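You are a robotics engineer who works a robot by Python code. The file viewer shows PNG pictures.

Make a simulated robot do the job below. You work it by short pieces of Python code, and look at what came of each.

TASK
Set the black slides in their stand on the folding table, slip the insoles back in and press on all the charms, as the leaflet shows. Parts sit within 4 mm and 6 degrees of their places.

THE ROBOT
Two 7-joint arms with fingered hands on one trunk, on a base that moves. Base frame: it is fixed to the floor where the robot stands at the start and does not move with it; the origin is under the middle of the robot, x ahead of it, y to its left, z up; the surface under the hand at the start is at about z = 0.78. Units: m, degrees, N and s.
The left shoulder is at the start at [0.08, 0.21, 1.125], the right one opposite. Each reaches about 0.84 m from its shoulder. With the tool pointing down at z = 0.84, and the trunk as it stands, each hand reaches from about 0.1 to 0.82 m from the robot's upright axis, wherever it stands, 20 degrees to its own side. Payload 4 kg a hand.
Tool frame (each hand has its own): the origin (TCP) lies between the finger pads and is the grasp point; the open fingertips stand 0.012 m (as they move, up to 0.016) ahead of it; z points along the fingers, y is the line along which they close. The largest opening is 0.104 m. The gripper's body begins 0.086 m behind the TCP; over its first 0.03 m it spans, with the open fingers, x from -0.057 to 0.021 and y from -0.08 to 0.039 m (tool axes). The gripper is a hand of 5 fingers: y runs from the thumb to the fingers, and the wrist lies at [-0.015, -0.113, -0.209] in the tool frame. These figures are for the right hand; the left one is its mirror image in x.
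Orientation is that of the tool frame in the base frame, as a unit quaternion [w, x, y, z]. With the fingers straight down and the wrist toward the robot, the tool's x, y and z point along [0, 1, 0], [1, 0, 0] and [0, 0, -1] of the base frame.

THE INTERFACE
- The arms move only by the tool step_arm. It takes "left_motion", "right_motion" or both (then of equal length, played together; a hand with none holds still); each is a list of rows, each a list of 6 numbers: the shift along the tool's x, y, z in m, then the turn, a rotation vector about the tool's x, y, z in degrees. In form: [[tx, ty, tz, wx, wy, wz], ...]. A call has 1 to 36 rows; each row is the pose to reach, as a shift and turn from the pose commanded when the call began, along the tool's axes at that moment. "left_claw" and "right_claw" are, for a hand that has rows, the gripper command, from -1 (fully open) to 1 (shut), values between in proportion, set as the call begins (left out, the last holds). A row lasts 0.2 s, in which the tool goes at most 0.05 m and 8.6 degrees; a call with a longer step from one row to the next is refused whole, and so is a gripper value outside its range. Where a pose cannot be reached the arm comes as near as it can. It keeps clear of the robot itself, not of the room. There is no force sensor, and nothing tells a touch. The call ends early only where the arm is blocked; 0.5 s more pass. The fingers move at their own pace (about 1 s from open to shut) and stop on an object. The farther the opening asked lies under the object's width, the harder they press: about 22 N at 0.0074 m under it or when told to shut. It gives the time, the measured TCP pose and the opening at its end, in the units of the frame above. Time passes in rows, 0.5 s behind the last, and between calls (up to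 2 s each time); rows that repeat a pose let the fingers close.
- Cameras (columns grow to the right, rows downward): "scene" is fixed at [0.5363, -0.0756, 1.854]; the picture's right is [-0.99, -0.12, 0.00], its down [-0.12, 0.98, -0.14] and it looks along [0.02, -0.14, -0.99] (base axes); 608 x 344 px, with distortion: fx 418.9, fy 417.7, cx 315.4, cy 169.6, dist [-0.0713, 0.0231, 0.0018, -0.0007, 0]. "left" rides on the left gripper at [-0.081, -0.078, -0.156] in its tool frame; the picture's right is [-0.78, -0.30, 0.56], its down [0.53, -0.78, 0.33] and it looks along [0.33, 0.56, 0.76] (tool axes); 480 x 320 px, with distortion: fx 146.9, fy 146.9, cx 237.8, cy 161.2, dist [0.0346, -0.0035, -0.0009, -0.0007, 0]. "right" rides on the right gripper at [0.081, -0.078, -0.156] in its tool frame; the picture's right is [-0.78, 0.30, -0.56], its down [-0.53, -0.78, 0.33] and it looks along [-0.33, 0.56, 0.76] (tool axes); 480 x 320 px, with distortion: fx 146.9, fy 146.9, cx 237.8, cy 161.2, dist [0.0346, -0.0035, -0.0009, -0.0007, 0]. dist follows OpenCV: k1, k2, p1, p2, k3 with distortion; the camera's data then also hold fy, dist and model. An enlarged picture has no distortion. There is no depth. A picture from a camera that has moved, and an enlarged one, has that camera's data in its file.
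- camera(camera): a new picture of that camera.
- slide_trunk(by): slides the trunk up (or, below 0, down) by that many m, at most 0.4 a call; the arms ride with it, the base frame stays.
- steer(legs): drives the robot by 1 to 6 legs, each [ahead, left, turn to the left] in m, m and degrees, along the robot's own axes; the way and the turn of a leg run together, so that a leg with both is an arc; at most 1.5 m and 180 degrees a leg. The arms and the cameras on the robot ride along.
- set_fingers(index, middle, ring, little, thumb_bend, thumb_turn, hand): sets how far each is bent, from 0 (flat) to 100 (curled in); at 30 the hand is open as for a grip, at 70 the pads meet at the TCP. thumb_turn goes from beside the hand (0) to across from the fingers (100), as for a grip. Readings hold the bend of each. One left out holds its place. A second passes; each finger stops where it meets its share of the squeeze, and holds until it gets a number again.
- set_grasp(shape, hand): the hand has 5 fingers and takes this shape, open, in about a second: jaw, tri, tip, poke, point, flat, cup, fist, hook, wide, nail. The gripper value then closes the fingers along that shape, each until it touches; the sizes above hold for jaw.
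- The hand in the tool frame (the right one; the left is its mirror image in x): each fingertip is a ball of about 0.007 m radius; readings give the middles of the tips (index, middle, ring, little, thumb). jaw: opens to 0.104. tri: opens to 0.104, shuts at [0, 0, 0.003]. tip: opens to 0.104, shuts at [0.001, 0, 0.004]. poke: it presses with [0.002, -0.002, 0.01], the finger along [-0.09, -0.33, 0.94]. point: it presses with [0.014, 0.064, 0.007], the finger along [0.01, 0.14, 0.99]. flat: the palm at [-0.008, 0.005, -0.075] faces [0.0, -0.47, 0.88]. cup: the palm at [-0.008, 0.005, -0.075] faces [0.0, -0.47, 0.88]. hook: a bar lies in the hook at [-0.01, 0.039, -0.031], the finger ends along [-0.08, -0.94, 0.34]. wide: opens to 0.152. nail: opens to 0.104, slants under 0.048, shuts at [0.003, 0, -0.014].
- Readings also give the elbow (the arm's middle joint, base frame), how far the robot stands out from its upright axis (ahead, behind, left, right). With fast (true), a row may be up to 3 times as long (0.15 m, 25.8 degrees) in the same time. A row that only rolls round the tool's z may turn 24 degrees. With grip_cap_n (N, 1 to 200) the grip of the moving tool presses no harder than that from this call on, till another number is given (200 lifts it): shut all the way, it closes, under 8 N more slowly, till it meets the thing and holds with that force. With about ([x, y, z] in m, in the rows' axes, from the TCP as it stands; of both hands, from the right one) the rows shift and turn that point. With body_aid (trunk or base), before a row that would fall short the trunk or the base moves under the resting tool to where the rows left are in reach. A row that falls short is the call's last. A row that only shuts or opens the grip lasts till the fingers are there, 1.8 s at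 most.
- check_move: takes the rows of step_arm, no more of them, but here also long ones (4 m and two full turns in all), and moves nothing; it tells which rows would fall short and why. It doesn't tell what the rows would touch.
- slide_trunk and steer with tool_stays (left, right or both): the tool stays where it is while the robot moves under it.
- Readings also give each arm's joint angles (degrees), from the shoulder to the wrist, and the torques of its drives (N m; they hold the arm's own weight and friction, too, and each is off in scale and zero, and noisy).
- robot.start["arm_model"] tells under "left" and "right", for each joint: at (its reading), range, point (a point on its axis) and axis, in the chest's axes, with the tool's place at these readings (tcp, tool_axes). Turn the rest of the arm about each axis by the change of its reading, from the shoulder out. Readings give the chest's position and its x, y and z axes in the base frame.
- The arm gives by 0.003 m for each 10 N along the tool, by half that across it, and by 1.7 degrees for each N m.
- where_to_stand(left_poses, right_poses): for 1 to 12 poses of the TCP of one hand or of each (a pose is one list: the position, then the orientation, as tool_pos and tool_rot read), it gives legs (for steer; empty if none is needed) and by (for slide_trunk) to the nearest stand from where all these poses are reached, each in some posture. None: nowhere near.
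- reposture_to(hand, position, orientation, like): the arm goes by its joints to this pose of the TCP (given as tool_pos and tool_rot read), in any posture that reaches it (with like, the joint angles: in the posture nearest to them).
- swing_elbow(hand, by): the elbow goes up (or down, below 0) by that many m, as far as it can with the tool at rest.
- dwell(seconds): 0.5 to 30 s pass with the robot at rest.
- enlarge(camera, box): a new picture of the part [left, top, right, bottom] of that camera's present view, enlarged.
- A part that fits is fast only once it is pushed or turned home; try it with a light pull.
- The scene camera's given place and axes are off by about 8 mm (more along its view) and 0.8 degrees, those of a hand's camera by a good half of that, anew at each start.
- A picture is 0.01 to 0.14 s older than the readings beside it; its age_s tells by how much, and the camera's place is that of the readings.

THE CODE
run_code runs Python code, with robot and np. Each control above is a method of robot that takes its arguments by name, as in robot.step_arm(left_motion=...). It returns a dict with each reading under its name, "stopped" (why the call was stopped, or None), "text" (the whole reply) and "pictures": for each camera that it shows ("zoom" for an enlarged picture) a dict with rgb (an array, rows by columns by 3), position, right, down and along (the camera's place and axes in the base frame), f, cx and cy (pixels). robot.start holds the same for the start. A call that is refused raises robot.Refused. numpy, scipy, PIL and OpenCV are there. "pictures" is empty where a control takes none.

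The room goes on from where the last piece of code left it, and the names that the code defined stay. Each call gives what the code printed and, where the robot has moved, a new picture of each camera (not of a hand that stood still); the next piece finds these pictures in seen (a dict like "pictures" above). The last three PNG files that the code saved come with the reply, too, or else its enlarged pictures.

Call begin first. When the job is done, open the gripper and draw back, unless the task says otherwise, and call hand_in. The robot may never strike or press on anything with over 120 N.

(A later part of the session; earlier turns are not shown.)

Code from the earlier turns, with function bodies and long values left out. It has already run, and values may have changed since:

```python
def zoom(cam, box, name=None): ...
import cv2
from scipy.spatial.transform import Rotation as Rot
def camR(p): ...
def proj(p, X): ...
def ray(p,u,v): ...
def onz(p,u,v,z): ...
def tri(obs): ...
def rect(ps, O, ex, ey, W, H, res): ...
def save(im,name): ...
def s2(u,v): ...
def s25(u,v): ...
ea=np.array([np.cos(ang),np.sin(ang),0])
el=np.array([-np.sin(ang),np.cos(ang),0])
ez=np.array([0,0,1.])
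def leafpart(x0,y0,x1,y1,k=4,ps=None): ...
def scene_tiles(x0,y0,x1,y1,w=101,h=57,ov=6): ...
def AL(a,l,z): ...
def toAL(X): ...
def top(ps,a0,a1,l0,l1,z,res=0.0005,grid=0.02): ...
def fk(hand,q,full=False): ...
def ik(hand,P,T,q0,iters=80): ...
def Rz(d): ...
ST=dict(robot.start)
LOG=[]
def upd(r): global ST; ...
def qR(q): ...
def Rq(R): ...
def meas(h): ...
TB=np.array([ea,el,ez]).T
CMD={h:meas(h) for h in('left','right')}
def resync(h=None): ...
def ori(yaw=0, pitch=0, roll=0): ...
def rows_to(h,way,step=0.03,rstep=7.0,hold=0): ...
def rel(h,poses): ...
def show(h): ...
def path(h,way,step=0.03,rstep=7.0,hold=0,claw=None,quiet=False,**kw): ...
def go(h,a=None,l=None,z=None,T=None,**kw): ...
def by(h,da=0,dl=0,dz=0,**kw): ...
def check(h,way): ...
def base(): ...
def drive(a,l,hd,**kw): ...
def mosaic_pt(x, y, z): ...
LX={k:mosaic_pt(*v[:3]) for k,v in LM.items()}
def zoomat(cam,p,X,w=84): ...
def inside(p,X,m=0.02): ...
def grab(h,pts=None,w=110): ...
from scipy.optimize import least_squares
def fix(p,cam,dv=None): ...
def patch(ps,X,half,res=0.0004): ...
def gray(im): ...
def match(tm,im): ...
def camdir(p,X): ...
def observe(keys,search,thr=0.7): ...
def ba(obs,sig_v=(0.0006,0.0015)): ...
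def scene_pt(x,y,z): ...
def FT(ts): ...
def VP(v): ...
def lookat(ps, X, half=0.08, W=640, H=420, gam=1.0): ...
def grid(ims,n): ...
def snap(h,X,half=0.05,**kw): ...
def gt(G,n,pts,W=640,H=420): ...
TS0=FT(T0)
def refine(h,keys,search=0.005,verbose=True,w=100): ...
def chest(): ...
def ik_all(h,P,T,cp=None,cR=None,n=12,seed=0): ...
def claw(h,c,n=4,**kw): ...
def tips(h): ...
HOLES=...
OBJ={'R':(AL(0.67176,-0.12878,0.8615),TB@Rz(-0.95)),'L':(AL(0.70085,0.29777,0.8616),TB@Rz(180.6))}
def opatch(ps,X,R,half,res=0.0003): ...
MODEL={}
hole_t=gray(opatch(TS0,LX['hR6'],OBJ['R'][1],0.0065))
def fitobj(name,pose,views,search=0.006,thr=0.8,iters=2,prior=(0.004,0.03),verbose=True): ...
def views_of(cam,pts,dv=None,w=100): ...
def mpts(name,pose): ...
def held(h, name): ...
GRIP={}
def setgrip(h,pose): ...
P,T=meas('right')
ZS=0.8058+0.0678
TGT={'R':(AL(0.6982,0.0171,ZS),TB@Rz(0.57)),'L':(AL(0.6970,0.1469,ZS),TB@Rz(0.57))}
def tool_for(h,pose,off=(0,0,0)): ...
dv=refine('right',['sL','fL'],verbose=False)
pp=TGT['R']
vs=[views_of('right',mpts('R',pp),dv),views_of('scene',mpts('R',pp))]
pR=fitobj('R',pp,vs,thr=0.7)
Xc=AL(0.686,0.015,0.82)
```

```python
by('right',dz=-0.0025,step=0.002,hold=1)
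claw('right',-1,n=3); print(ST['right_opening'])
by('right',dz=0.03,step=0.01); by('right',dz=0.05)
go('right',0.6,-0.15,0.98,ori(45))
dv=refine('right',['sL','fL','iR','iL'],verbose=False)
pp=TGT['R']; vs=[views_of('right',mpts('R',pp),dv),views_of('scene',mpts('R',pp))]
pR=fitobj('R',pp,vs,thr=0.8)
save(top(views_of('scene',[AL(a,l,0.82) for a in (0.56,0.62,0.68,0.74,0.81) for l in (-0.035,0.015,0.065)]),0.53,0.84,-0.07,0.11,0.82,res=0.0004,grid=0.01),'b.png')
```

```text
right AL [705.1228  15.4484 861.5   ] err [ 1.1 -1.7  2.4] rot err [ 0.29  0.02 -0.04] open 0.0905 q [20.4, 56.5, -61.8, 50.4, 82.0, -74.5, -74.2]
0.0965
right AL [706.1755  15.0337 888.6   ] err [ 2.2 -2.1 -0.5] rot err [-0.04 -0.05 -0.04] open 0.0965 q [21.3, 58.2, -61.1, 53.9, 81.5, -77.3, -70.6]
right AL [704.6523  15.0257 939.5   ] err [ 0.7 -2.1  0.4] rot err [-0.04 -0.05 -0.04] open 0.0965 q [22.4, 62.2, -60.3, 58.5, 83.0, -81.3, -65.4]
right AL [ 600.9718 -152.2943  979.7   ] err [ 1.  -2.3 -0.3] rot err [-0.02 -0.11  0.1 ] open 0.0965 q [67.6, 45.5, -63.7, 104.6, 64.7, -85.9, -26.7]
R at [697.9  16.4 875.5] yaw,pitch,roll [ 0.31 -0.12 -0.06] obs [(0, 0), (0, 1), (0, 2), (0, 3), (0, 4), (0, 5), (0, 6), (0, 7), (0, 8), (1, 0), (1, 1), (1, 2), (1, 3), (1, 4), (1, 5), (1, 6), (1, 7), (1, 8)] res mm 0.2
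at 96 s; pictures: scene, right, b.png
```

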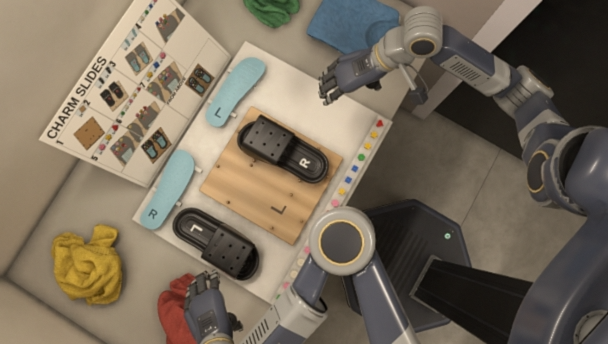

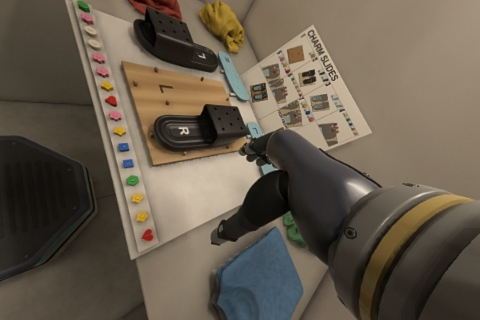

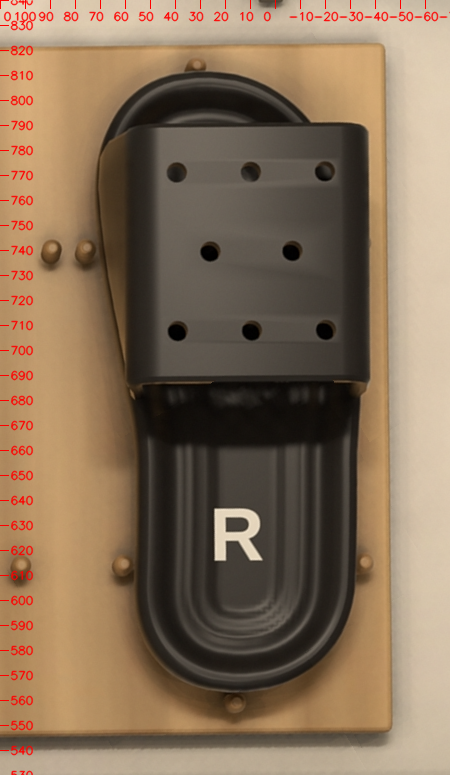

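```python
OBJ['R']=pR
ZS=0.8755
TGT={'R':(AL(0.6982,0.0171,ZS),TB@Rz(0.57)),'L':(AL(0.6970,0.1469,ZS),TB@Rz(0.57))}
def sync(h,n=4):
    L=[x for x in LOG if x[0]==h][-n:]
    dp=np.mean([m[0]-c[0] for _,c,m in L],0); dr=np.mean([Rot.from_matrix(m[1]@c[1].T).as_rotvec() for _,c,m in L],0)
    CMD[h]=(CMD[h][0]+dp,Rot.from_rotvec(dr).as_matrix()@CMD[h][1])
    LOG[:]=[x for x in LOG if x[0]!=h]
    print('sync',h,toAL(dp)*1000,np.degrees(dr))
sync('right',3); print(tips('right'))
go('left',0.68,0.30,0.97,ori(0)); go('left',0.695,0.298,0.95,ori(90.6)); print(toAL(ST['left_elbow']))
go('left',0.6945,0.2977,0.885,ori(90.6)); print(toAL(ST['left_elbow']),tips('left'))
```

```text
sync right [ 1.2678 -2.1546 -0.1643] [-0.0612 -0.0526  0.0054]
[[ 0.006   0.0595  0.0035]
 [-0.0103  0.0587  0.0043]
 [-0.0268  0.0604  0.0005]
 [-0.0431  0.0583 -0.0195]
 [-0.0001 -0.059   0.0018]]
left AL [680.6299 300.7442 969.8   ] err [ 0.6  0.7 -0.2] rot err [0.16 0.03 0.24] open 0.1037 q [-46.7, 90.3, 105.0, 101.1, -51.5, -57.0, -69.6]
left AL [696.5791 296.6657 948.5   ] err [ 1.6 -1.3 -1.5] rot err [ 0.14 -0.09  0.06] open 0.1037 q [-47.6, 78.9, 93.5, 66.0, -117.9, -72.6, 79.8]
[0.4058 0.0656 1.1962]
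left AL [696.8621 297.7702 883.    ] err [ 2.4  0.1 -2. ] rot err [ 0.25 -0.06  0.06] open 0.1037 q [-46.0, 72.1, 96.0, 60.7, -115.2, -69.0, 85.5]
[0.4056 0.0799 1.1596] [[-0.0057  0.0575  0.0024]
 [ 0.0117  0.0591  0.0042]
 [ 0.0278  0.0597 -0.0009]
 [ 0.0429  0.057  -0.0187]
 [-0.0001 -0.0591  0.0019]]
at 104 s; pictures: scene, left
```

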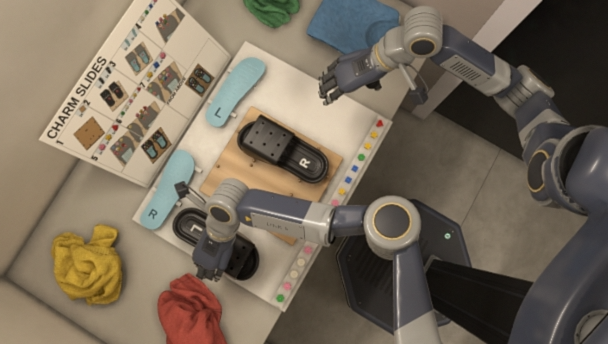

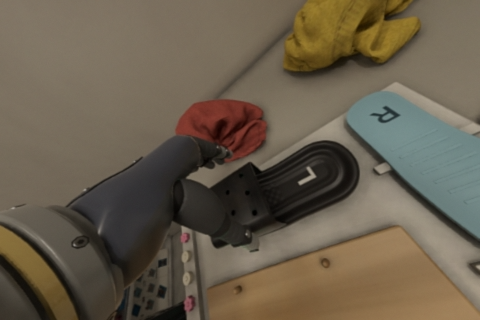

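```python
sync('left',2)
go('left',0.6935,0.2977,0.8465,ori(90.6),step=0.012)
dv=refine('left',['iR','fL','sL'])
claw('left',1,n=5,grip_cap_n=18); print(ST['left_opening'],ST['left_bend'])
setgrip('left',OBJ['L'])
by('left',dz=0.015,step=0.006)
pp=held('left','L'); vs=[views_of('left',mpts('L',pp),refine('left',['iR'],verbose=False)),views_of('scene',mpts('L',pp)),views_of('right',mpts('L',pp),refine('right',['sL','iL'],verbose=False))]
pL=fitobj('L',pp,vs,thr=0.7)
P,T=meas('left'); save(grid([lookat(snap('right',P,0.13),P,0.13,gam=0.6),lookat(snap('left',P,0.13),P-ez*0.03,0.13,gam=0.6)],2),'a.png')
```

```text
sync left [ 1.9706 -0.6321 -1.75  ] [ 0.1457 -0.1465  0.0554]
left AL [692.213  297.9295 847.8   ] err [-1.3  0.2  1.3] rot err [ 0.25 -0.06  0.06] open 0.1037 q [-45.2, 68.7, 97.9, 57.7, -114.8, -66.5, 88.9]
iR seen off by a,l [ 0.61 -0.04] 0.99
fL seen off by a,l [0.41 0.01] 0.98
dv [-0.3305  0.0936 -0.218 ] [0.0003 0.0183 0.0246]
0.0899 [36.0, 35.0, 36.0, 41.0, 36.0, 98.0]
left AL [692.209  298.6911 861.5   ] err [-1.3  1.   0. ] rot err [ 0.25 -0.06  0.06] open 0.0899 q [-45.8, 70.0, 97.1, 59.6, -114.6, -67.5, 87.1]
L at [701.3 299.2 876.5] yaw,pitch,roll [-179.07   -0.76    0.23] obs [(0, 4), (0, 5), (0, 6), (0, 7), (0, 8), (1, 0), (1, 1), (1, 8), (2, 0), (2, 1), (2, 2), (2, 3), (2, 4), (2, 6), (2, 7), (2, 8)] res mm 0.73
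at 112 s; pictures: scene, left, a.png
```

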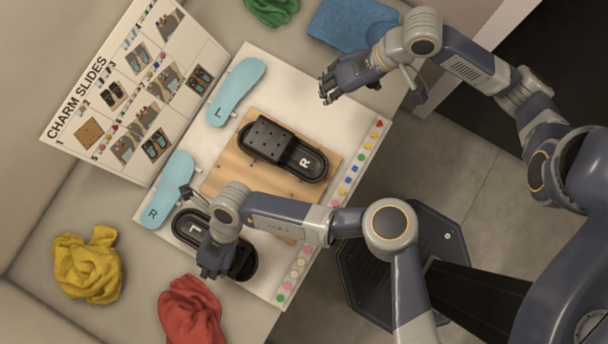

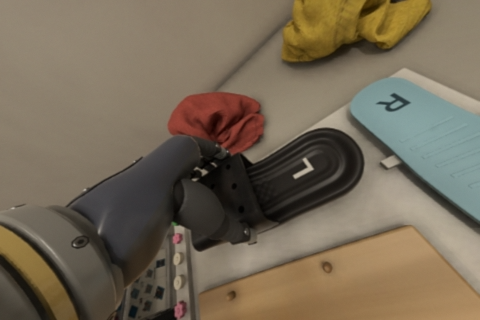

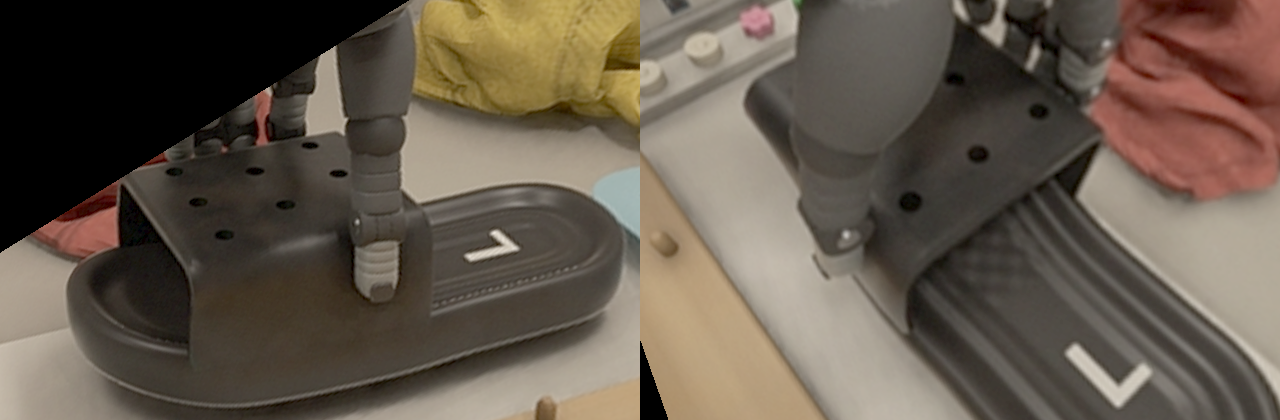

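```python
setgrip('left',pL)
go('left',z=0.955,step=0.02)
way=[(AL(0.695,0.27,0.955),ori(45)),(AL(0.695,0.23,0.955),ori(0)),(AL(0.70,0.19,0.955),ori(-45)),tool_for('left',TGT['L'],(0,0,0.085)),tool_for('left',TGT['L'],(0,0,0.0))]
print(check('left',way))
path('left',way[:4],rstep=6)
path('left',[tool_for('left',TGT['L'],(0,0,0.02))],step=0.015,hold=1)
pp=held('left','L'); vs=[views_of('left',mpts('L',pp),refine('left',['iL','sR'],verbose=False)),views_of('scene',mpts('L',pp)),views_of('right',mpts('L',pp),refine('right',['iL','iR'],verbose=False))]
pL=fitobj('L',pp,vs,thr=0.7)
Xc=AL(0.686,0.146,0.83)
save(grid([lookat(snap('left',AL(0.6,0.146,0.82),0.08),AL(0.6,0.146,0.82),0.1,gam=0.6),lookat(snap('right',Xc,0.15),Xc,0.15,gam=0.6)],2),'a.png')
```

```text
left AL [691.8023 298.6233 956.9   ] err [-1.7  0.9  1.9] rot err [ 0.25 -0.06  0.06] open 0.0908 q [-48.4, 79.8, 93.5, 67.7, -118.3, -72.7, 78.8]
left hand would fall short: row 4, 5 (row 4: joint 4, 6 at its end (1 is at the shoulder); short by 0.019 m and 136.0 degrees; another posture of the arm reaches the last pose; with body_aid the robot looks for a place from which the rows are in reach)
left fingertips at the last pose, as now bent (base frame): [[0.679, -0.189, 0.858], [0.694, -0.196, 0.858], [0.71, -0.203, 0.862], [0.725, -0.205, 0.876], [0.725, -0.095, 0.859]]
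left AL [703.7917 148.6667 945.9   ] err [-0.8  0.4  0.5] rot err [-0.15 -0.02 -0.05] open 0.0901 q [-31.7, 87.0, 107.0, 57.3, -63.5, -92.1, -118.9]
left AL [703.6043 149.3485 881.6   ] err [-1.   1.1  1.2] rot err [-0.17  0.09  0.08] open 0.0895 q [-29.6, 79.3, 108.5, 52.0, -59.0, -87.0, -120.4]
L at [693.8 151.  896. ] yaw,pitch,roll [ 1.31 -0.6   0.93] obs [(0, 4), (0, 5), (0, 6), (0, 7), (0, 8), (1, 8), (2, 3), (2, 6), (2, 8)] res mm 1.45
at 126 s; pictures: scene, left, a.png
```

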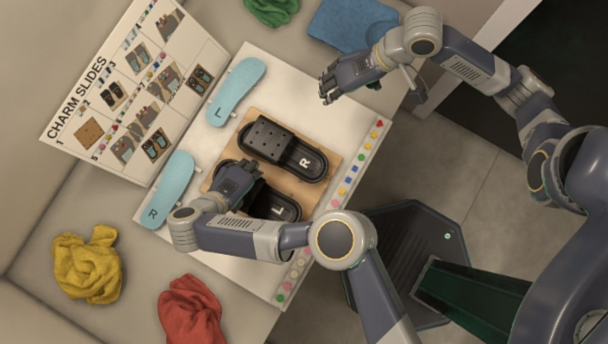

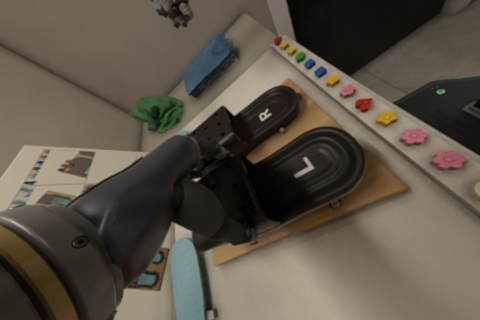

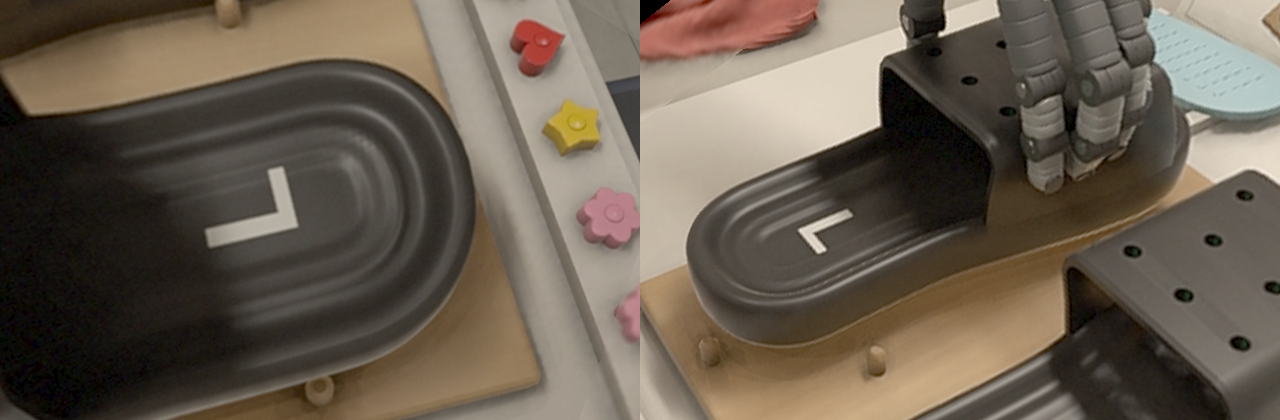

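```python
def fitL():
    pp=held('left','L'); vs=[views_of('left',mpts('L',pp),refine('left',['iL','sR'],verbose=False)),views_of('scene',mpts('L',pp)),views_of('right',mpts('L',pp),refine('right',['iL','iR'],verbose=False))]
    return fitobj('L',pp,vs,thr=0.75)
setgrip('left',pL)
path('left',[tool_for('left',TGT['L'],(0,0,0.016))],step=0.004,hold=1)
pL=fitL()
```

```text
left AL [706.3317 145.0822 877.3   ] err [-1.3  1.4  1.4] rot err [-0.09  0.26  0.22] open 0.0889 q [-28.2, 78.5, 108.6, 48.6, -58.8, -86.8, -119.2]
L at [698.6 147.8 889.8] yaw,pitch,roll [ 1.23  2.41 -0.22] obs [(0, 8), (1, 8), (2, 3), (2, 6), (2, 8)] res mm 0.32
at 129 s; pictures: scene, left, 447_zoom.png, 449_zoom.png, 450_zoom.png
```

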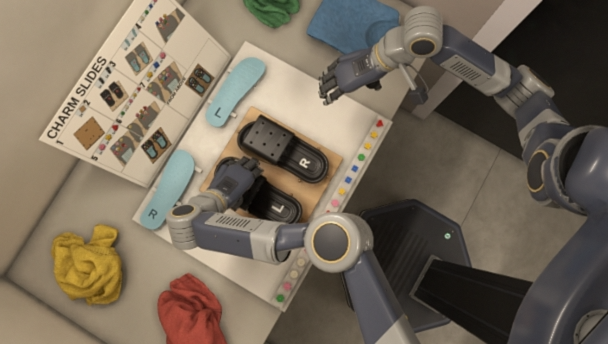

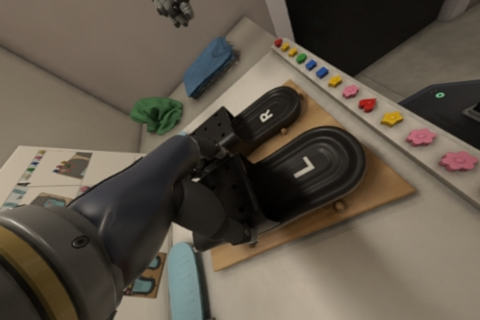

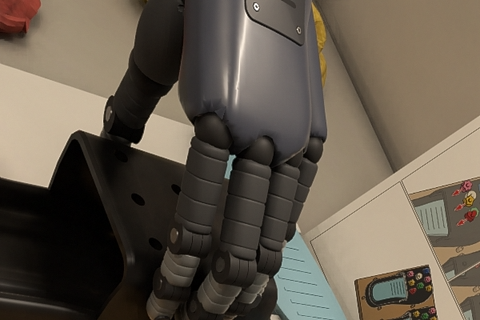

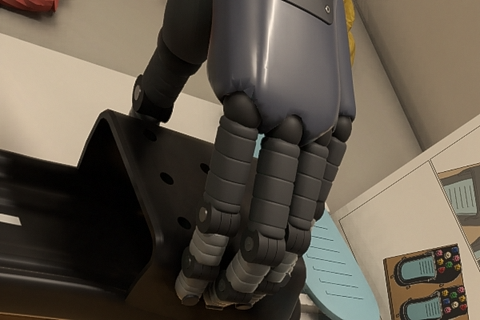

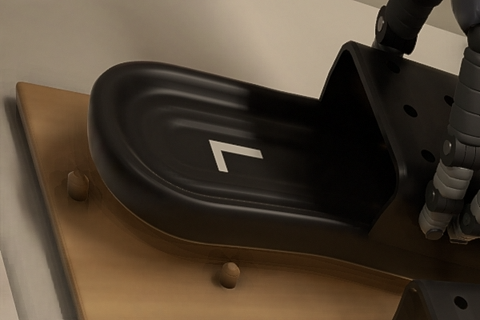

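```python
P,T=CMD['left']
path('left',[(P+AL(0.0003,-0.0007,-0.004),Rz(-0.5)@T)],step=0.003)
by('left',dz=-0.011,step=0.003,hold=1)
pL=fitL()
Xc=AL(0.686,0.146,0.83)
save(grid([lookat(snap('left',AL(0.6,0.146,0.82),0.08),AL(0.6,0.146,0.82),0.1,gam=0.6),lookat(snap('right',Xc,0.15),Xc,0.15,gam=0.6)],2),'a.png')
```

```text
left AL [707.6954 142.9491 872.1   ] err [-0.2 -0.1  0.2] rot err [-0.21  0.24  0.25] open 0.0896 q [-27.8, 78.0, 108.5, 47.5, -58.7, -86.5, -119.2]
left AL [708.126  143.4634 863.    ] err [0.2 0.5 2.1] rot err [-0.08  0.15  0.25] open 0.0895 q [-27.1, 76.6, 108.6, 45.9, -58.1, -85.4, -119.1]
L at [698.6 146.  875.8] yaw,pitch,roll [-0.08  0.18  0.1 ] obs [(0, 8), (1, 8), (2, 6), (2, 8)] res mm 0.16
at 134 s; pictures: scene, left, a.png
```

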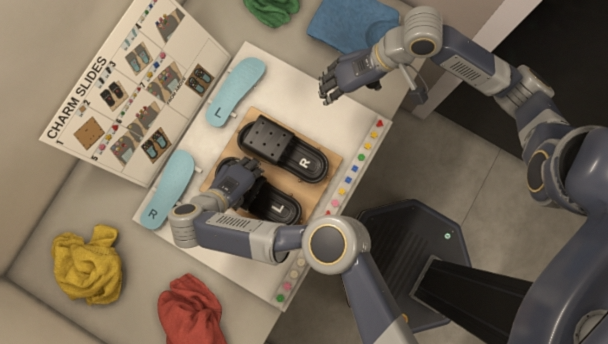

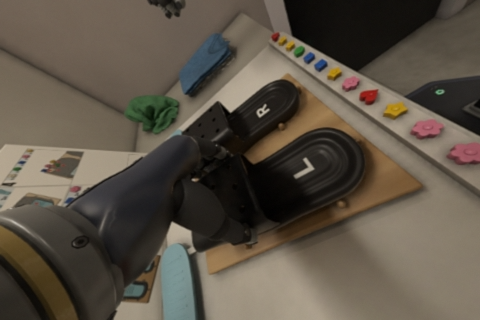

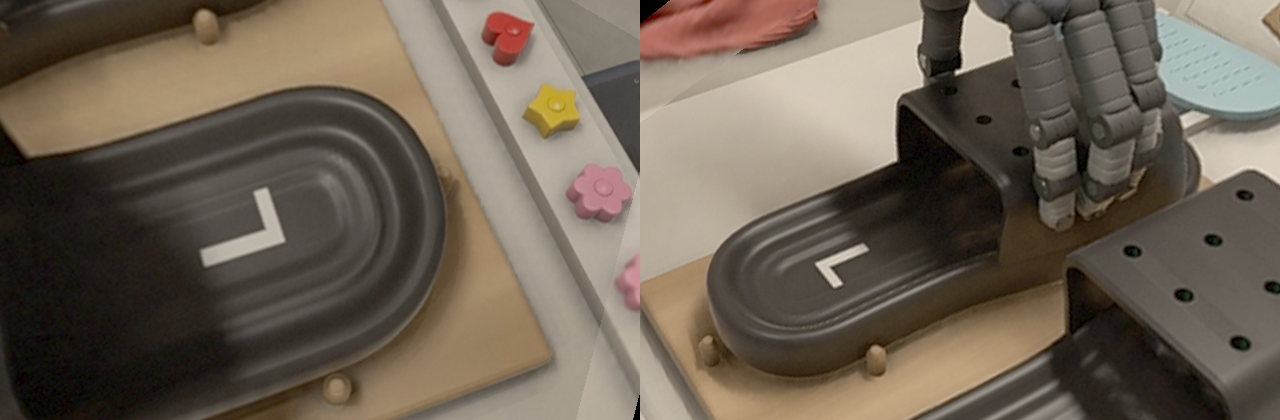

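```python
by('left',da=-0.001,dl=0.0006,dz=0.0005,step=0.002)
claw('left',-1,n=3); print(ST['left_opening'])
by('left',dz=0.03,step=0.01); by('left',dz=0.06)
go('left',0.6,0.33,0.98,ori(-45))
def fitS(name,cams=('left','right')):
    pp=OBJ[name]; vs=[views_of('scene',mpts(name,pp))]+[views_of(c,mpts(name,pp),refine(c,['iL','iR'],verbose=False)) for c in cams]
    return fitobj(name,pp,vs,thr=0.8)
OBJ['L']=TGT['L']
OBJ['L']=fitS('L'); OBJ['R']=fitS('R')
T2=FT(scene_tiles(170,60,350,260))
save(top(T2,0.53,0.84,-0.07,0.23,0.82,res=0.0004,grid=0.01),'b.png')
```

```text
left AL [706.7304 144.1652 863.1   ] err [-0.2  0.6  1.7] rot err [-0.08  0.15  0.25] open 0.0895 q [-27.3, 76.7, 108.6, 46.4, -58.0, -85.6, -119.4]
0.0987
left AL [706.4155 144.1372 893.3   ] err [-0.5  0.5  1.9] rot err [-0.21  0.24  0.25] open 0.0987 q [-28.8, 80.1, 108.2, 50.0, -59.7, -88.3, -119.2]
left AL [705.0319 145.0622 951.6   ] err [-1.9  1.5  0.2] rot err [-0.21  0.24  0.25] open 0.0987 q [-30.7, 87.6, 107.1, 55.4, -64.1, -93.3, -117.9]
left AL [599.1933 330.543  982.    ] err [-0.8  0.5  2. ] rot err [-0.32  0.06 -0.05] open 0.0987 q [-28.9, 92.5, 104.9, 104.7, -57.3, -95.5, -123.4]
L at [697.1 145.4 875.5] yaw,pitch,roll [-0.38 -0.13  0.21] obs [(0, 0), (0, 1), (0, 2), (0, 3), (0, 4), (0, 5), (0, 6), (0, 7), (0, 8), (1, 0), (1, 1), (1, 2), (1, 3), (1, 4), (1, 5), (1, 6), (1, 7), (1, 8), (2, 0), (2, 1), (2, 2), (2, 3), (2, 4), (2, 5), (2, 6), (2, 7), (2, 8)] res mm 0.54
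R at [697.9  16.4 875.5] yaw,pitch,roll [0.4  0.01 0.01] obs [(0, 0), (0, 1), (0, 2), (0, 3), (0, 4), (0, 5), (0, 6), (0, 7), (0, 8), (1, 0), (1, 1), (1, 2), (1, 3), (1, 4), (1, 5), (1, 6), (1, 7), (1, 8), (2, 0), (2, 1), (2, 2), (2, 3), (2, 4), (2, 5), (2, 6), (2, 7), (2, 8)] res mm 0.32
at 149 s; pictures: scene, left, b.png
```

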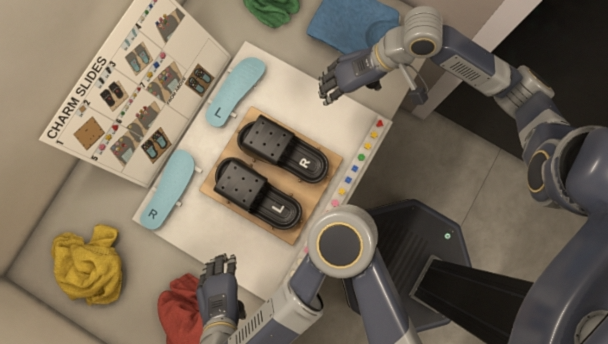

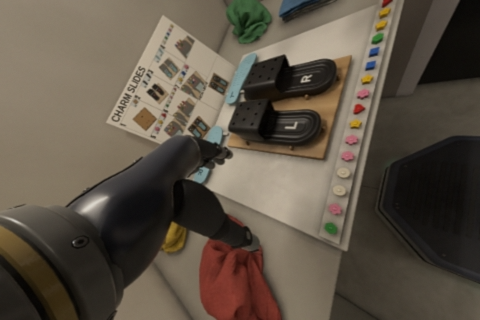

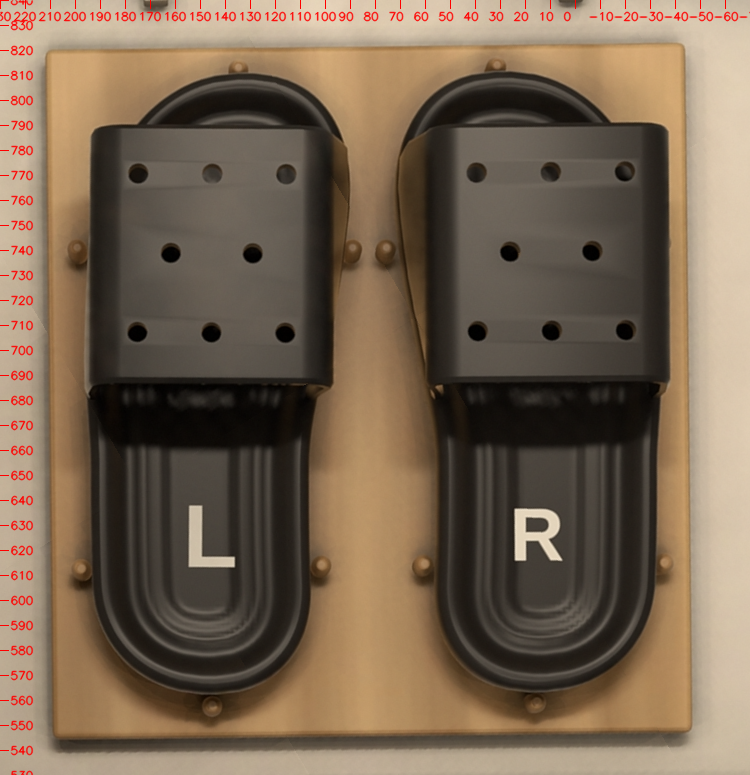

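```python
a=top(TS0,0.83,0.95,0.13,0.375,0.8087,res=0.0002,grid=0.01); b=top(TS0,0.83,0.95,-0.18,0.065,0.8087,res=0.0002,grid=0.01)
save(np.vstack([a,b]),'a.png')
INS={}
for nm,(l0,l1) in (('R',(0.13,0.375)),('L',(-0.18,0.065))):
    im=top(TS0,0.83,0.95,l0,l1,0.8087,res=0.0002,grid=0).astype(int)
    m=((im[...,2]-im[...,0])>3).astype(np.uint8)
    cs,_=cv2.findContours(m,cv2.RETR_EXTERNAL,cv2.CHAIN_APPROX_NONE); c=max(cs,key=cv2.contourArea)[:,0,:]
    pts=np.c_[0.95-c[:,1]*0.0002,l1-c[:,0]*0.0002]; INS[nm]=pts
    lh=pts[:,1].max(); print(nm,'heel l',lh,'toe l',pts[:,1].min())
    for s_ in (2,10,20,25,30,40,50,60,70,80,100,130,160,190,210):
        sel=np.abs(pts[:,1]-(lh-s_/1000))<0.00025; aa=pts[sel,0]; print('  ',s_,round(aa.min()*1000,1),round(aa.max()*1000,1),'w',round(np.ptp(aa)*1000,1),'c',round((aa.min()+aa.max())*500,1))
dvr=refine('right',['iL','iR'],verbose=False); dvl=refine('left',['iL','iR'],verbose=False)
def snap(h,X,half=0.05,dv=None):
    p=fix(robot.camera(camera=h)['pictures'][h],h,dv)
    uv=proj(p,np.array([X+d*half for d in (ea+el,ea-el,-ea+el,-ea-el,ez,-ez)]))
    H,W=p['rgb'].shape[:2]
    w=max(np.ptp(uv[:,0]),np.ptp(uv[:,1])*W/H)*0.95; w=min(max(w,W/6),W)
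    z=fix(zoomat(h,p,X,w),h,dv)
    return [p,z]
def look(h,X,half,dv=None,**kw): return lookat(snap(h,X,half*0.85,dv),X,half,**kw)
B=[look('right',AL(0.61,0.012,0.825),0.07,dvr,gam=0.55),look('left',AL(0.61,0.15,0.825),0.07,dvl,gam=0.55),look('right',AL(0.87,0.0,0.805),0.05,dvr),look('left',AL(0.87,0.18,0.805),0.05,dvl)]
save(grid(B,2),'b.png')
```

```text
R heel l 0.3608 toe l 0.144
   2 876.2 903.8 w 27.6 c 890.0
   10 864.2 912.8 w 48.6 c 888.5
   20 858.8 915.8 w 57.0 c 887.3
   25 857.8 916.0 w 58.2 c 886.9
   30 857.4 915.8 w 58.4 c 886.6
   40 857.2 915.6 w 58.4 c 886.4
   50 857.0 915.6 w 58.6 c 886.3
   60 857.0 915.4 w 58.4 c 886.2
   70 857.0 915.4 w 58.4 c 886.2
   80 856.8 915.8 w 59.0 c 886.3
   100 855.4 918.4 w 63.0 c 886.9
   130 855.4 924.4 w 69.0 c 889.9
   160 857.8 930.2 w 72.4 c 894.0
   190 864.0 933.2 w 69.2 c 898.6
   210 880.0 925.8 w 45.8 c 902.9
L heel l 0.0516 toe l -0.1656
   2 872.8 900.6 w 27.8 c 886.7
   10 864.4 912.6 w 48.2 c 888.5
   20 861.4 918.0 w 56.6 c 889.7
   25 861.0 919.0 w 58.0 c 890.0
   30 861.2 919.4 w 58.2 c 890.3
   40 861.6 920.0 w 58.4 c 890.8
   50 861.8 920.2 w 58.4 c 891.0
   60 862.0 920.4 w 58.4 c 891.2
   70 862.2 920.6 w 58.4 c 891.4
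   80 862.0 920.8 w 58.8 c 891.4
   100 859.6 922.2 w 62.6 c 890.9
   130 853.8 922.6 w 68.8 c 888.2
   160 848.4 920.8 w 72.4 c 884.6
   190 845.8 914.8 w 69.0 c 880.3
   210 853.2 899.0 w 45.8 c 876.1
at 152 s; pictures: a.png, b.png
```

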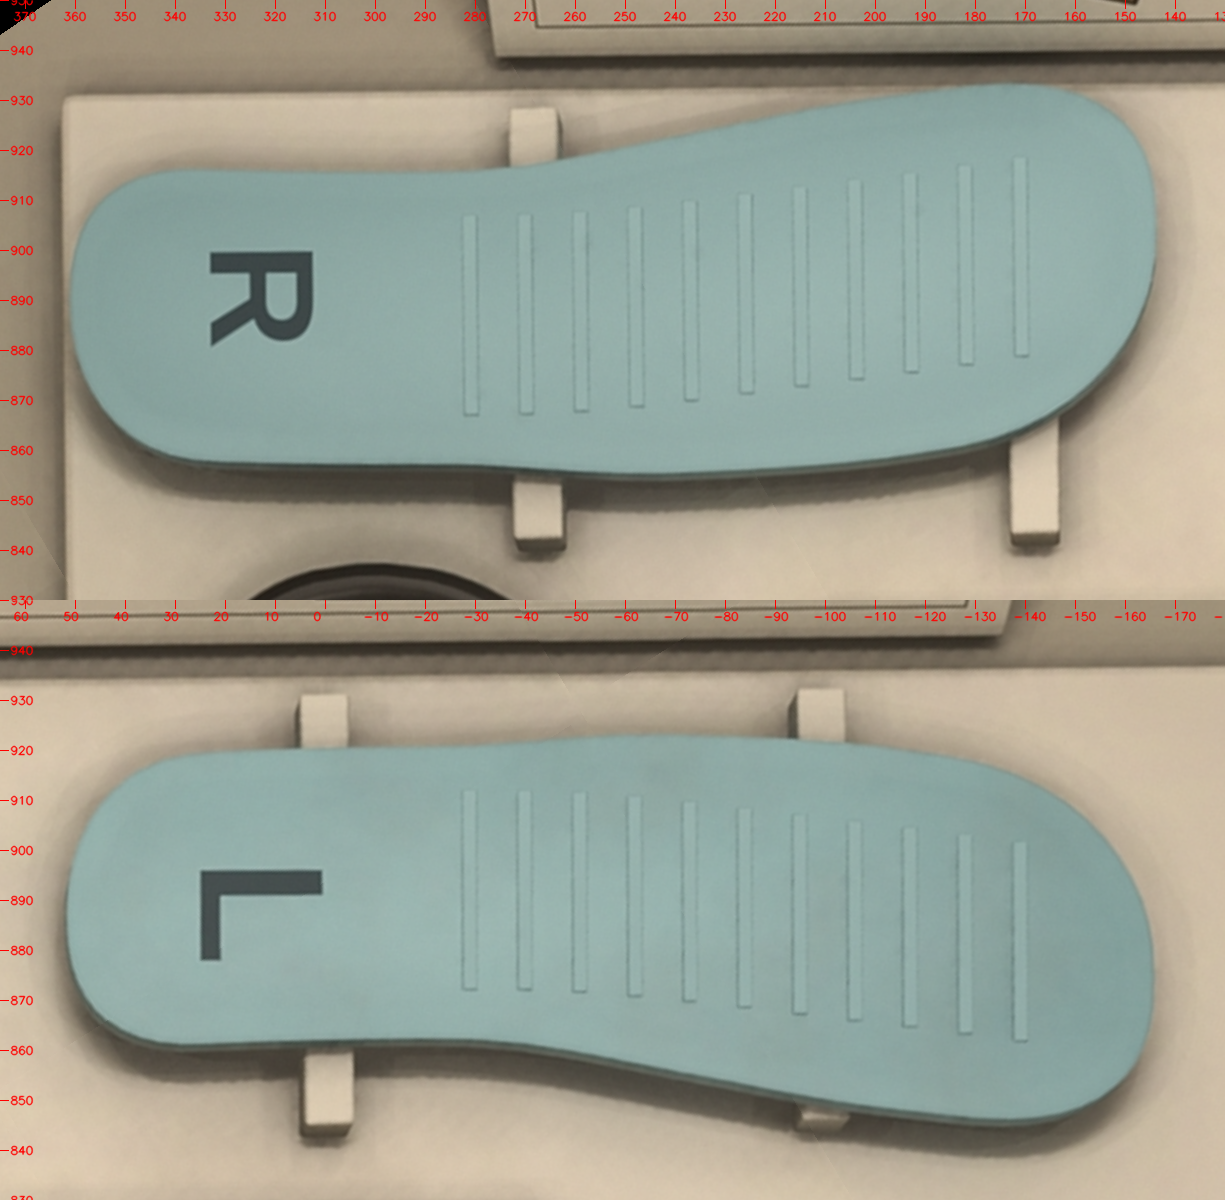

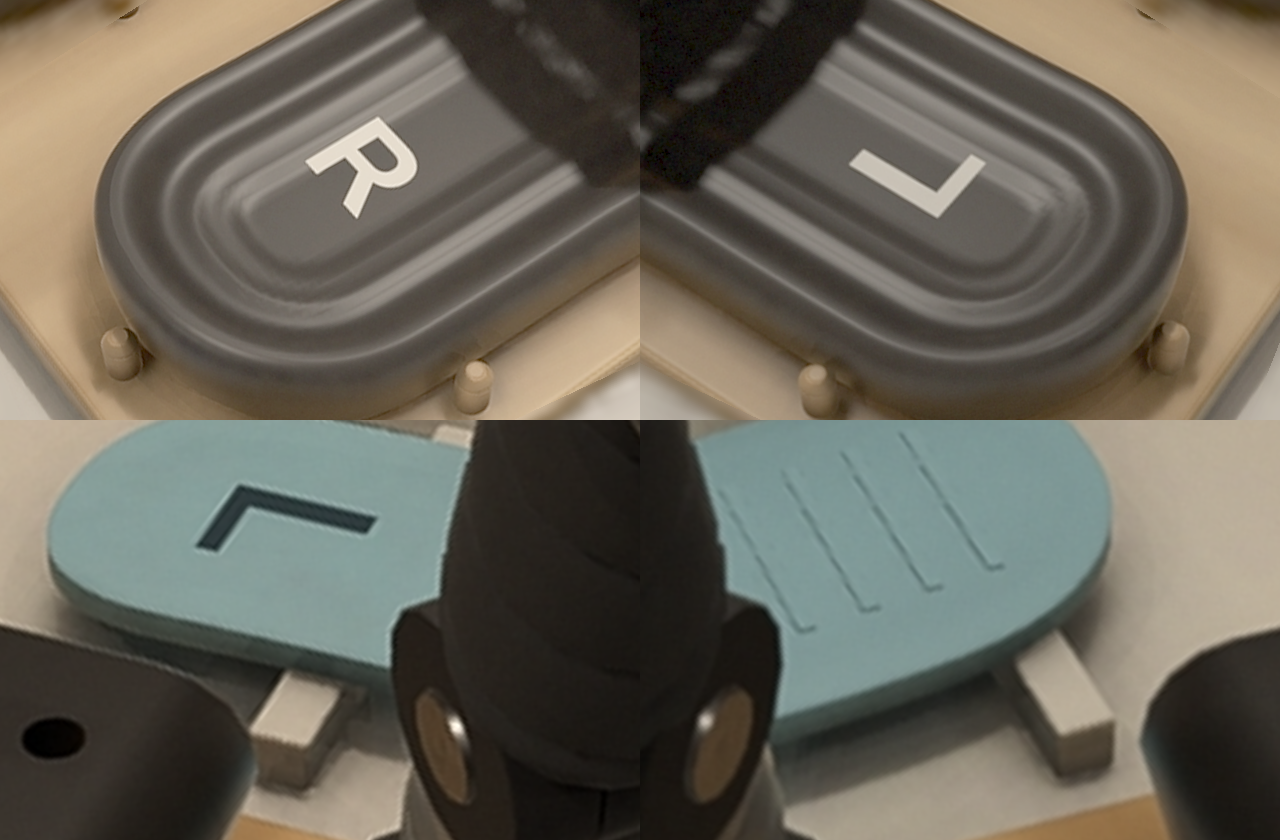

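```python
ims=[]
for nm,h,dv in (('R','right',dvr),('L','left',dvl),('L','right',dvr),('R','left',dvl)):
    O,R=OBJ[nm]; X=O+R@np.array([-0.0185,0,-0.025]); ps=snap(h,X,0.06,dv)
    im=rect(ps,O+R@np.array([-0.0185,0.06,0.01]),-R[:,1],-R[:,2],600,400,0.0002); im=(255*(im/255.)**0.5).astype(np.uint8)
    for y in range(-50,51,10): cv2.line(im,(300-y*5,0),(300-y*5,10),(255,0,0)); cv2.putText(im,str(y),(290-y*5,22),0,0.4,(255,0,0))
    for z in range(0,70,10): cv2.line(im,(0,50+z*5),(10,50+z*5),(255,0,0)); cv2.putText(im,str(-z),(12,54+z*5),0,0.4,(255,0,0))
    ims.append(im)
save(grid(ims,2),'a.png')
def best(h,P,T,b,zc,n=8):
    cR=TB@Rz(b[2]); cp=AL(b[0],b[1],zc)
    s=ik_all(h,P,T,cp,cR,n); s.sort(key=lambda x:-x[1]); return [(np.round(q).astype(int).tolist(),round(m),np.round(e,2).tolist()) for q,m,e in s[:2]]
for b in ((0.25,0.0,0),(0.25,0.09,0)):
  for nm,h,P,T in [('pickL','left',AL(0.892,-0.024,0.808),ori(0)),('pickR','left',AL(0.887,0.298,0.808),ori(0)),('preL','left',AL(0.53,0.15,0.855),ori(90)),('putL','left',AL(0.652,0.15,0.84),ori(90)),('preR','left',AL(0.52,0.01,0.855),ori(90)),('putR','left',AL(0.64,0.01,0.84),ori(90))]:
    print(b,nm,best(h,P,T,b,1.2))
```

```text
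(0.25, 0.0, 0) pickL [([-24, 47, -6, 47, -14, -61, 32], 45, [0.52, 0.13, 0.98]), ([-9, 52, -45, 47, 8, -62, 46], 45, [0.55, 0.19, 1.0])]
(0.25, 0.0, 0) pickR [([7, 37, 11, 62, 4, -64, -18], 51, [0.49, 0.23, 0.95]), ([-21, 70, 99, 62, -42, -51, -62], 48, [0.58, 0.09, 1.1])]
(0.25, 0.0, 0) preL [([7, 93, -126, 115, -91, 91, 17], 21, [0.62, 0.26, 1.23]), ([67, -49, -79, 115, -86, -95, 83], 17, [0.22, 0.01, 1.01])]
(0.25, 0.0, 0) putL [([-80, 66, 99, 92, -102, -74, 82], 27, [0.35, -0.06, 1.08]), ([-71, 89, 122, 92, 47, 52, -85], 25, [0.41, -0.08, 1.21])]
(0.25, 0.0, 0) preR [([-20, 92, -122, 92, -76, 93, 18], 22, [0.61, 0.13, 1.22]), ([69, -57, -92, 92, -93, -104, 104], 9, [0.22, -0.02, 1.04])]
(0.25, 0.0, 0) putR [([-81, 85, 116, 73, 48, 74, -68], 26, [0.36, -0.09, 1.18]), ([-85, 69, 95, 73, -108, -88, 104], 22, [0.33, -0.07, 1.1])]
(0.25, 0.09, 0) pickL [([-32, 59, -13, 25, -14, -55, 47], 23, [0.54, 0.18, 1.03]), ([-38, 60, 17, 25, -38, -53, 40], 23, [0.52, 0.14, 1.03])]
(0.25, 0.09, 0) pickR [([-32, 51, 70, 66, -28, -57, -33], 58, [0.51, 0.16, 1.01]), ([-14, 37, 27, 66, -9, -63, -12], 52, [0.49, 0.25, 0.95])]
(0.25, 0.09, 0) preL [([-10, 93, -123, 101, -81, 92, 17], 23, [0.62, 0.26, 1.23]), ([69, -55, -88, 101, -92, -101, 96], 11, [0.22, 0.08, 1.03])]
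(0.25, 0.09, 0) putL [([-78, 86, 118, 80, 48, 67, -74], 29, [0.37, 0.0, 1.19]), ([-83, 68, 96, 80, -106, -83, 96], 24, [0.34, 0.02, 1.09])]
(0.25, 0.09, 0) preR [([-35, 90, -121, 72, -71, 97, 12], 18, [0.58, 0.15, 1.21]), ([-98, 91, 122, 72, 46, 82, -50], 9, [0.27, 0.01, 1.22])]
(0.25, 0.09, 0) putR [([-78, 82, 113, 51, 49, 87, -55], 28, [0.37, 0.01, 1.17]), ([-80, 72, 92, 51, -110, -96, 120], 19, [0.36, 0.02, 1.11])]
at 154 s; pictures: a.png
```

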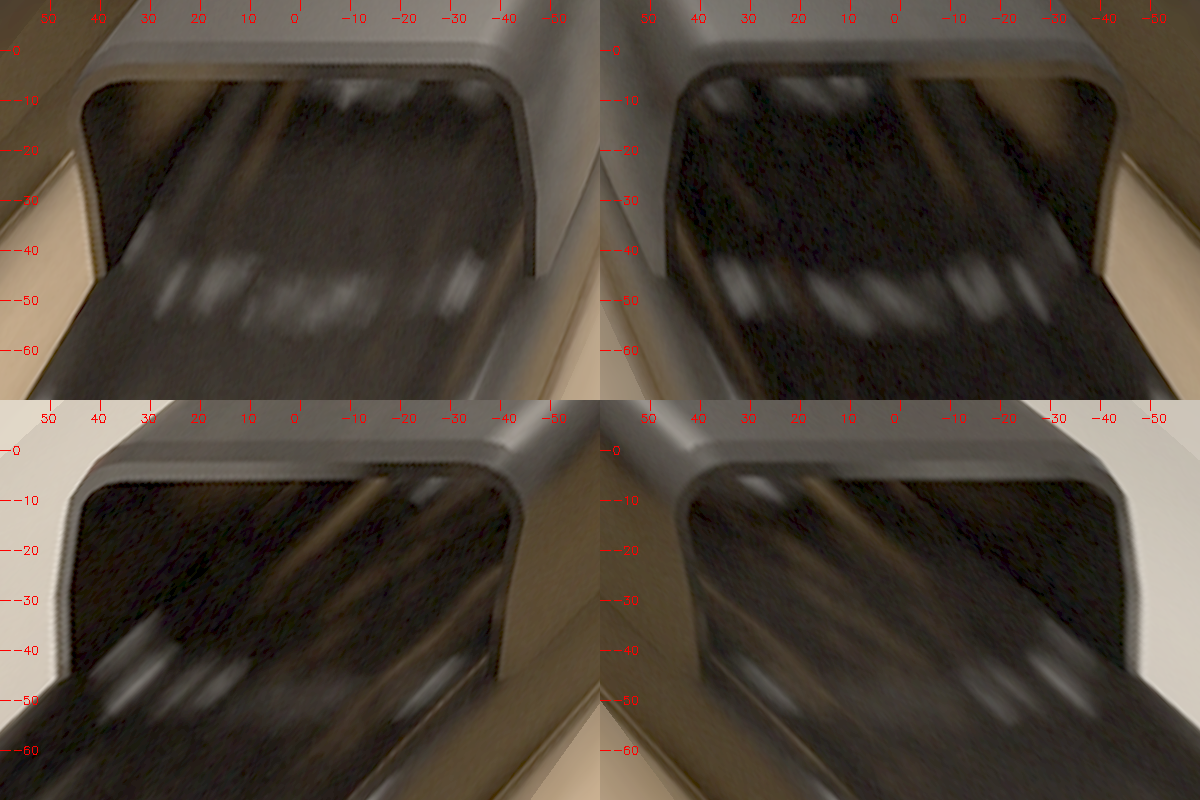

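```python
go('left',0.58,0.36,1.0,ori(-30))
r=upd(robot.reposture_to(hand='left',position=AL(0.58,0.36,1.0).tolist(),orientation=Rq(ori(-30)),like=[45,40,-40,110,40,-95,0])); resync('left'); show('left'); print(toAL(ST['left_elbow']),ST['stands out'])
upd(robot.set_grasp(shape='tri',hand='right')); claw('right',-0.12,n=3)
go('right',0.6,-0.08,0.93,ori(90))
P,T=meas('right'); print(tips('right'))
ps=snap('left',P+ez*0.02,0.08)
im=rect(ps,P+T@np.array([-0.09,0.025,-0.09]),T[:,0],T[:,2],700,600,0.0002); im=(255*(im/255.)**0.6).astype(np.uint8)
for x in range(-80,41,10): cv2.putText(im,str(x),((x+90)*5-8,12),0,0.4,(255,0,0)); cv2.line(im,((x+90)*5,14),((x+90)*5,22),(255,0,0))
for z in range(-80,21,10): cv2.putText(im,str(z),(12,(z+90)*5+4),0,0.4,(255,0,0)); cv2.line(im,(0,(z+90)*5),(10,(z+90)*5),(255,0,0))
save(im,'a.png')
```

```text
left AL [ 577.6494  359.7771 1002.5   ] err [-2.4 -0.2  2.5] rot err [-0.15  0.17  0.12] open 0.0987 q [-28.5, 94.9, 102.2, 113.2, -56.2, -93.4, -116.8]
left AL [579.8225 361.049  999.4   ] err [0. 0. 0.] rot err [0. 0. 0.] open 0.0986 q [77.6, 48.8, -68.1, 112.8, 62.3, -84.6, -11.2]
[0.2539 0.5226 1.044 ] [0.541, 0.27, 0.502, 0.481]
right AL [600.7147 -78.4742 929.7   ] err [ 0.7  1.5 -0.3] rot err [-0.22 -0.05  0.07] open 0.0581 q [51.0, 50.2, -67.6, 86.0, 81.0, -89.3, -64.9]
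[[ 0.0087  0.0359  0.0035]
 [-0.0084  0.0358  0.004 ]
 [-0.0246 -0.0068 -0.0555]
 [-0.036  -0.0079 -0.0613]
 [ 0.0006 -0.0368  0.0031]]
at 170 s; pictures: scene, right, left, a.png
```

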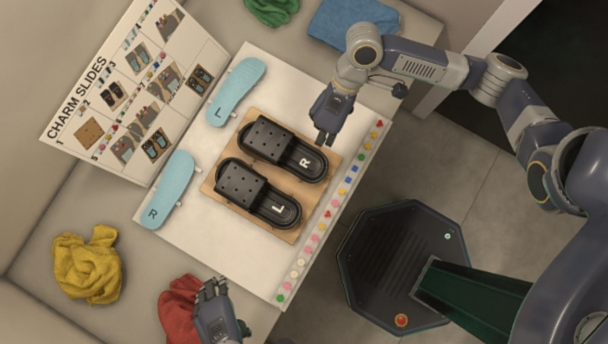

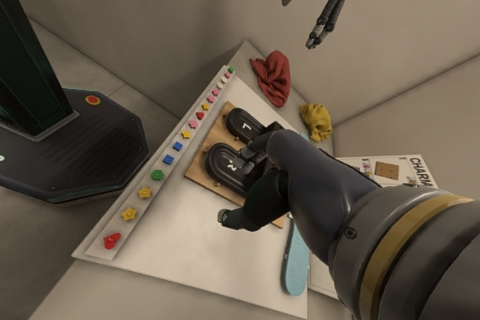

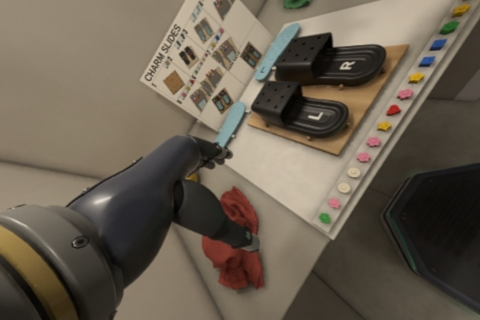

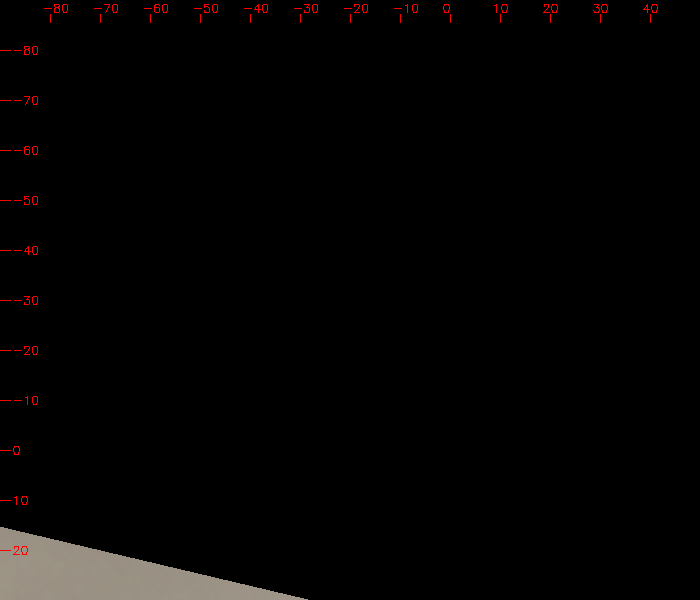

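```python
upd(robot.swing_elbow(hand='left',by=-0.06)); print(toAL(ST['left_elbow']),ST['stands out'])
go('left',0.60,0.26,0.96,ori(-70)); print(toAL(ST['left_elbow']),ST['stands out'])
P,T=meas('right')
ps=snap('left',P+ez*0.02,0.08)
im=rect(ps,P+T@np.array([-0.09,0.025,-0.09]),T[:,0],T[:,2],700,600,0.0002); im=(255*(im/255.)**0.6).astype(np.uint8)
for x in range(-80,41,10): cv2.putText(im,str(x),((x+90)*5-8,12),0,0.4,(255,0,0)); cv2.line(im,((x+90)*5,14),((x+90)*5,22),(255,0,0))
for z in range(-80,21,10): cv2.putText(im,str(z),(12,(z+90)*5+4),0,0.4,(255,0,0)); cv2.line(im,(0,(z+90)*5),(10,(z+90)*5),(255,0,0))
save(im,'a.png')
```

```text
[0.2821 0.4388 0.9901] [0.52, 0.27, 0.417, 0.472]
left AL [599.57   256.4477 959.6   ] err [-0.4 -3.6 -0.4] rot err [-0.04  0.11 -0.17] open 0.0986 q [47.2, 38.3, -49.2, 97.2, 63.3, -96.6, -47.1]
[0.3311 0.435  1.0061] [0.527, 0.27, 0.415, 0.472]
at 172 s; pictures: scene, left, a.png
```

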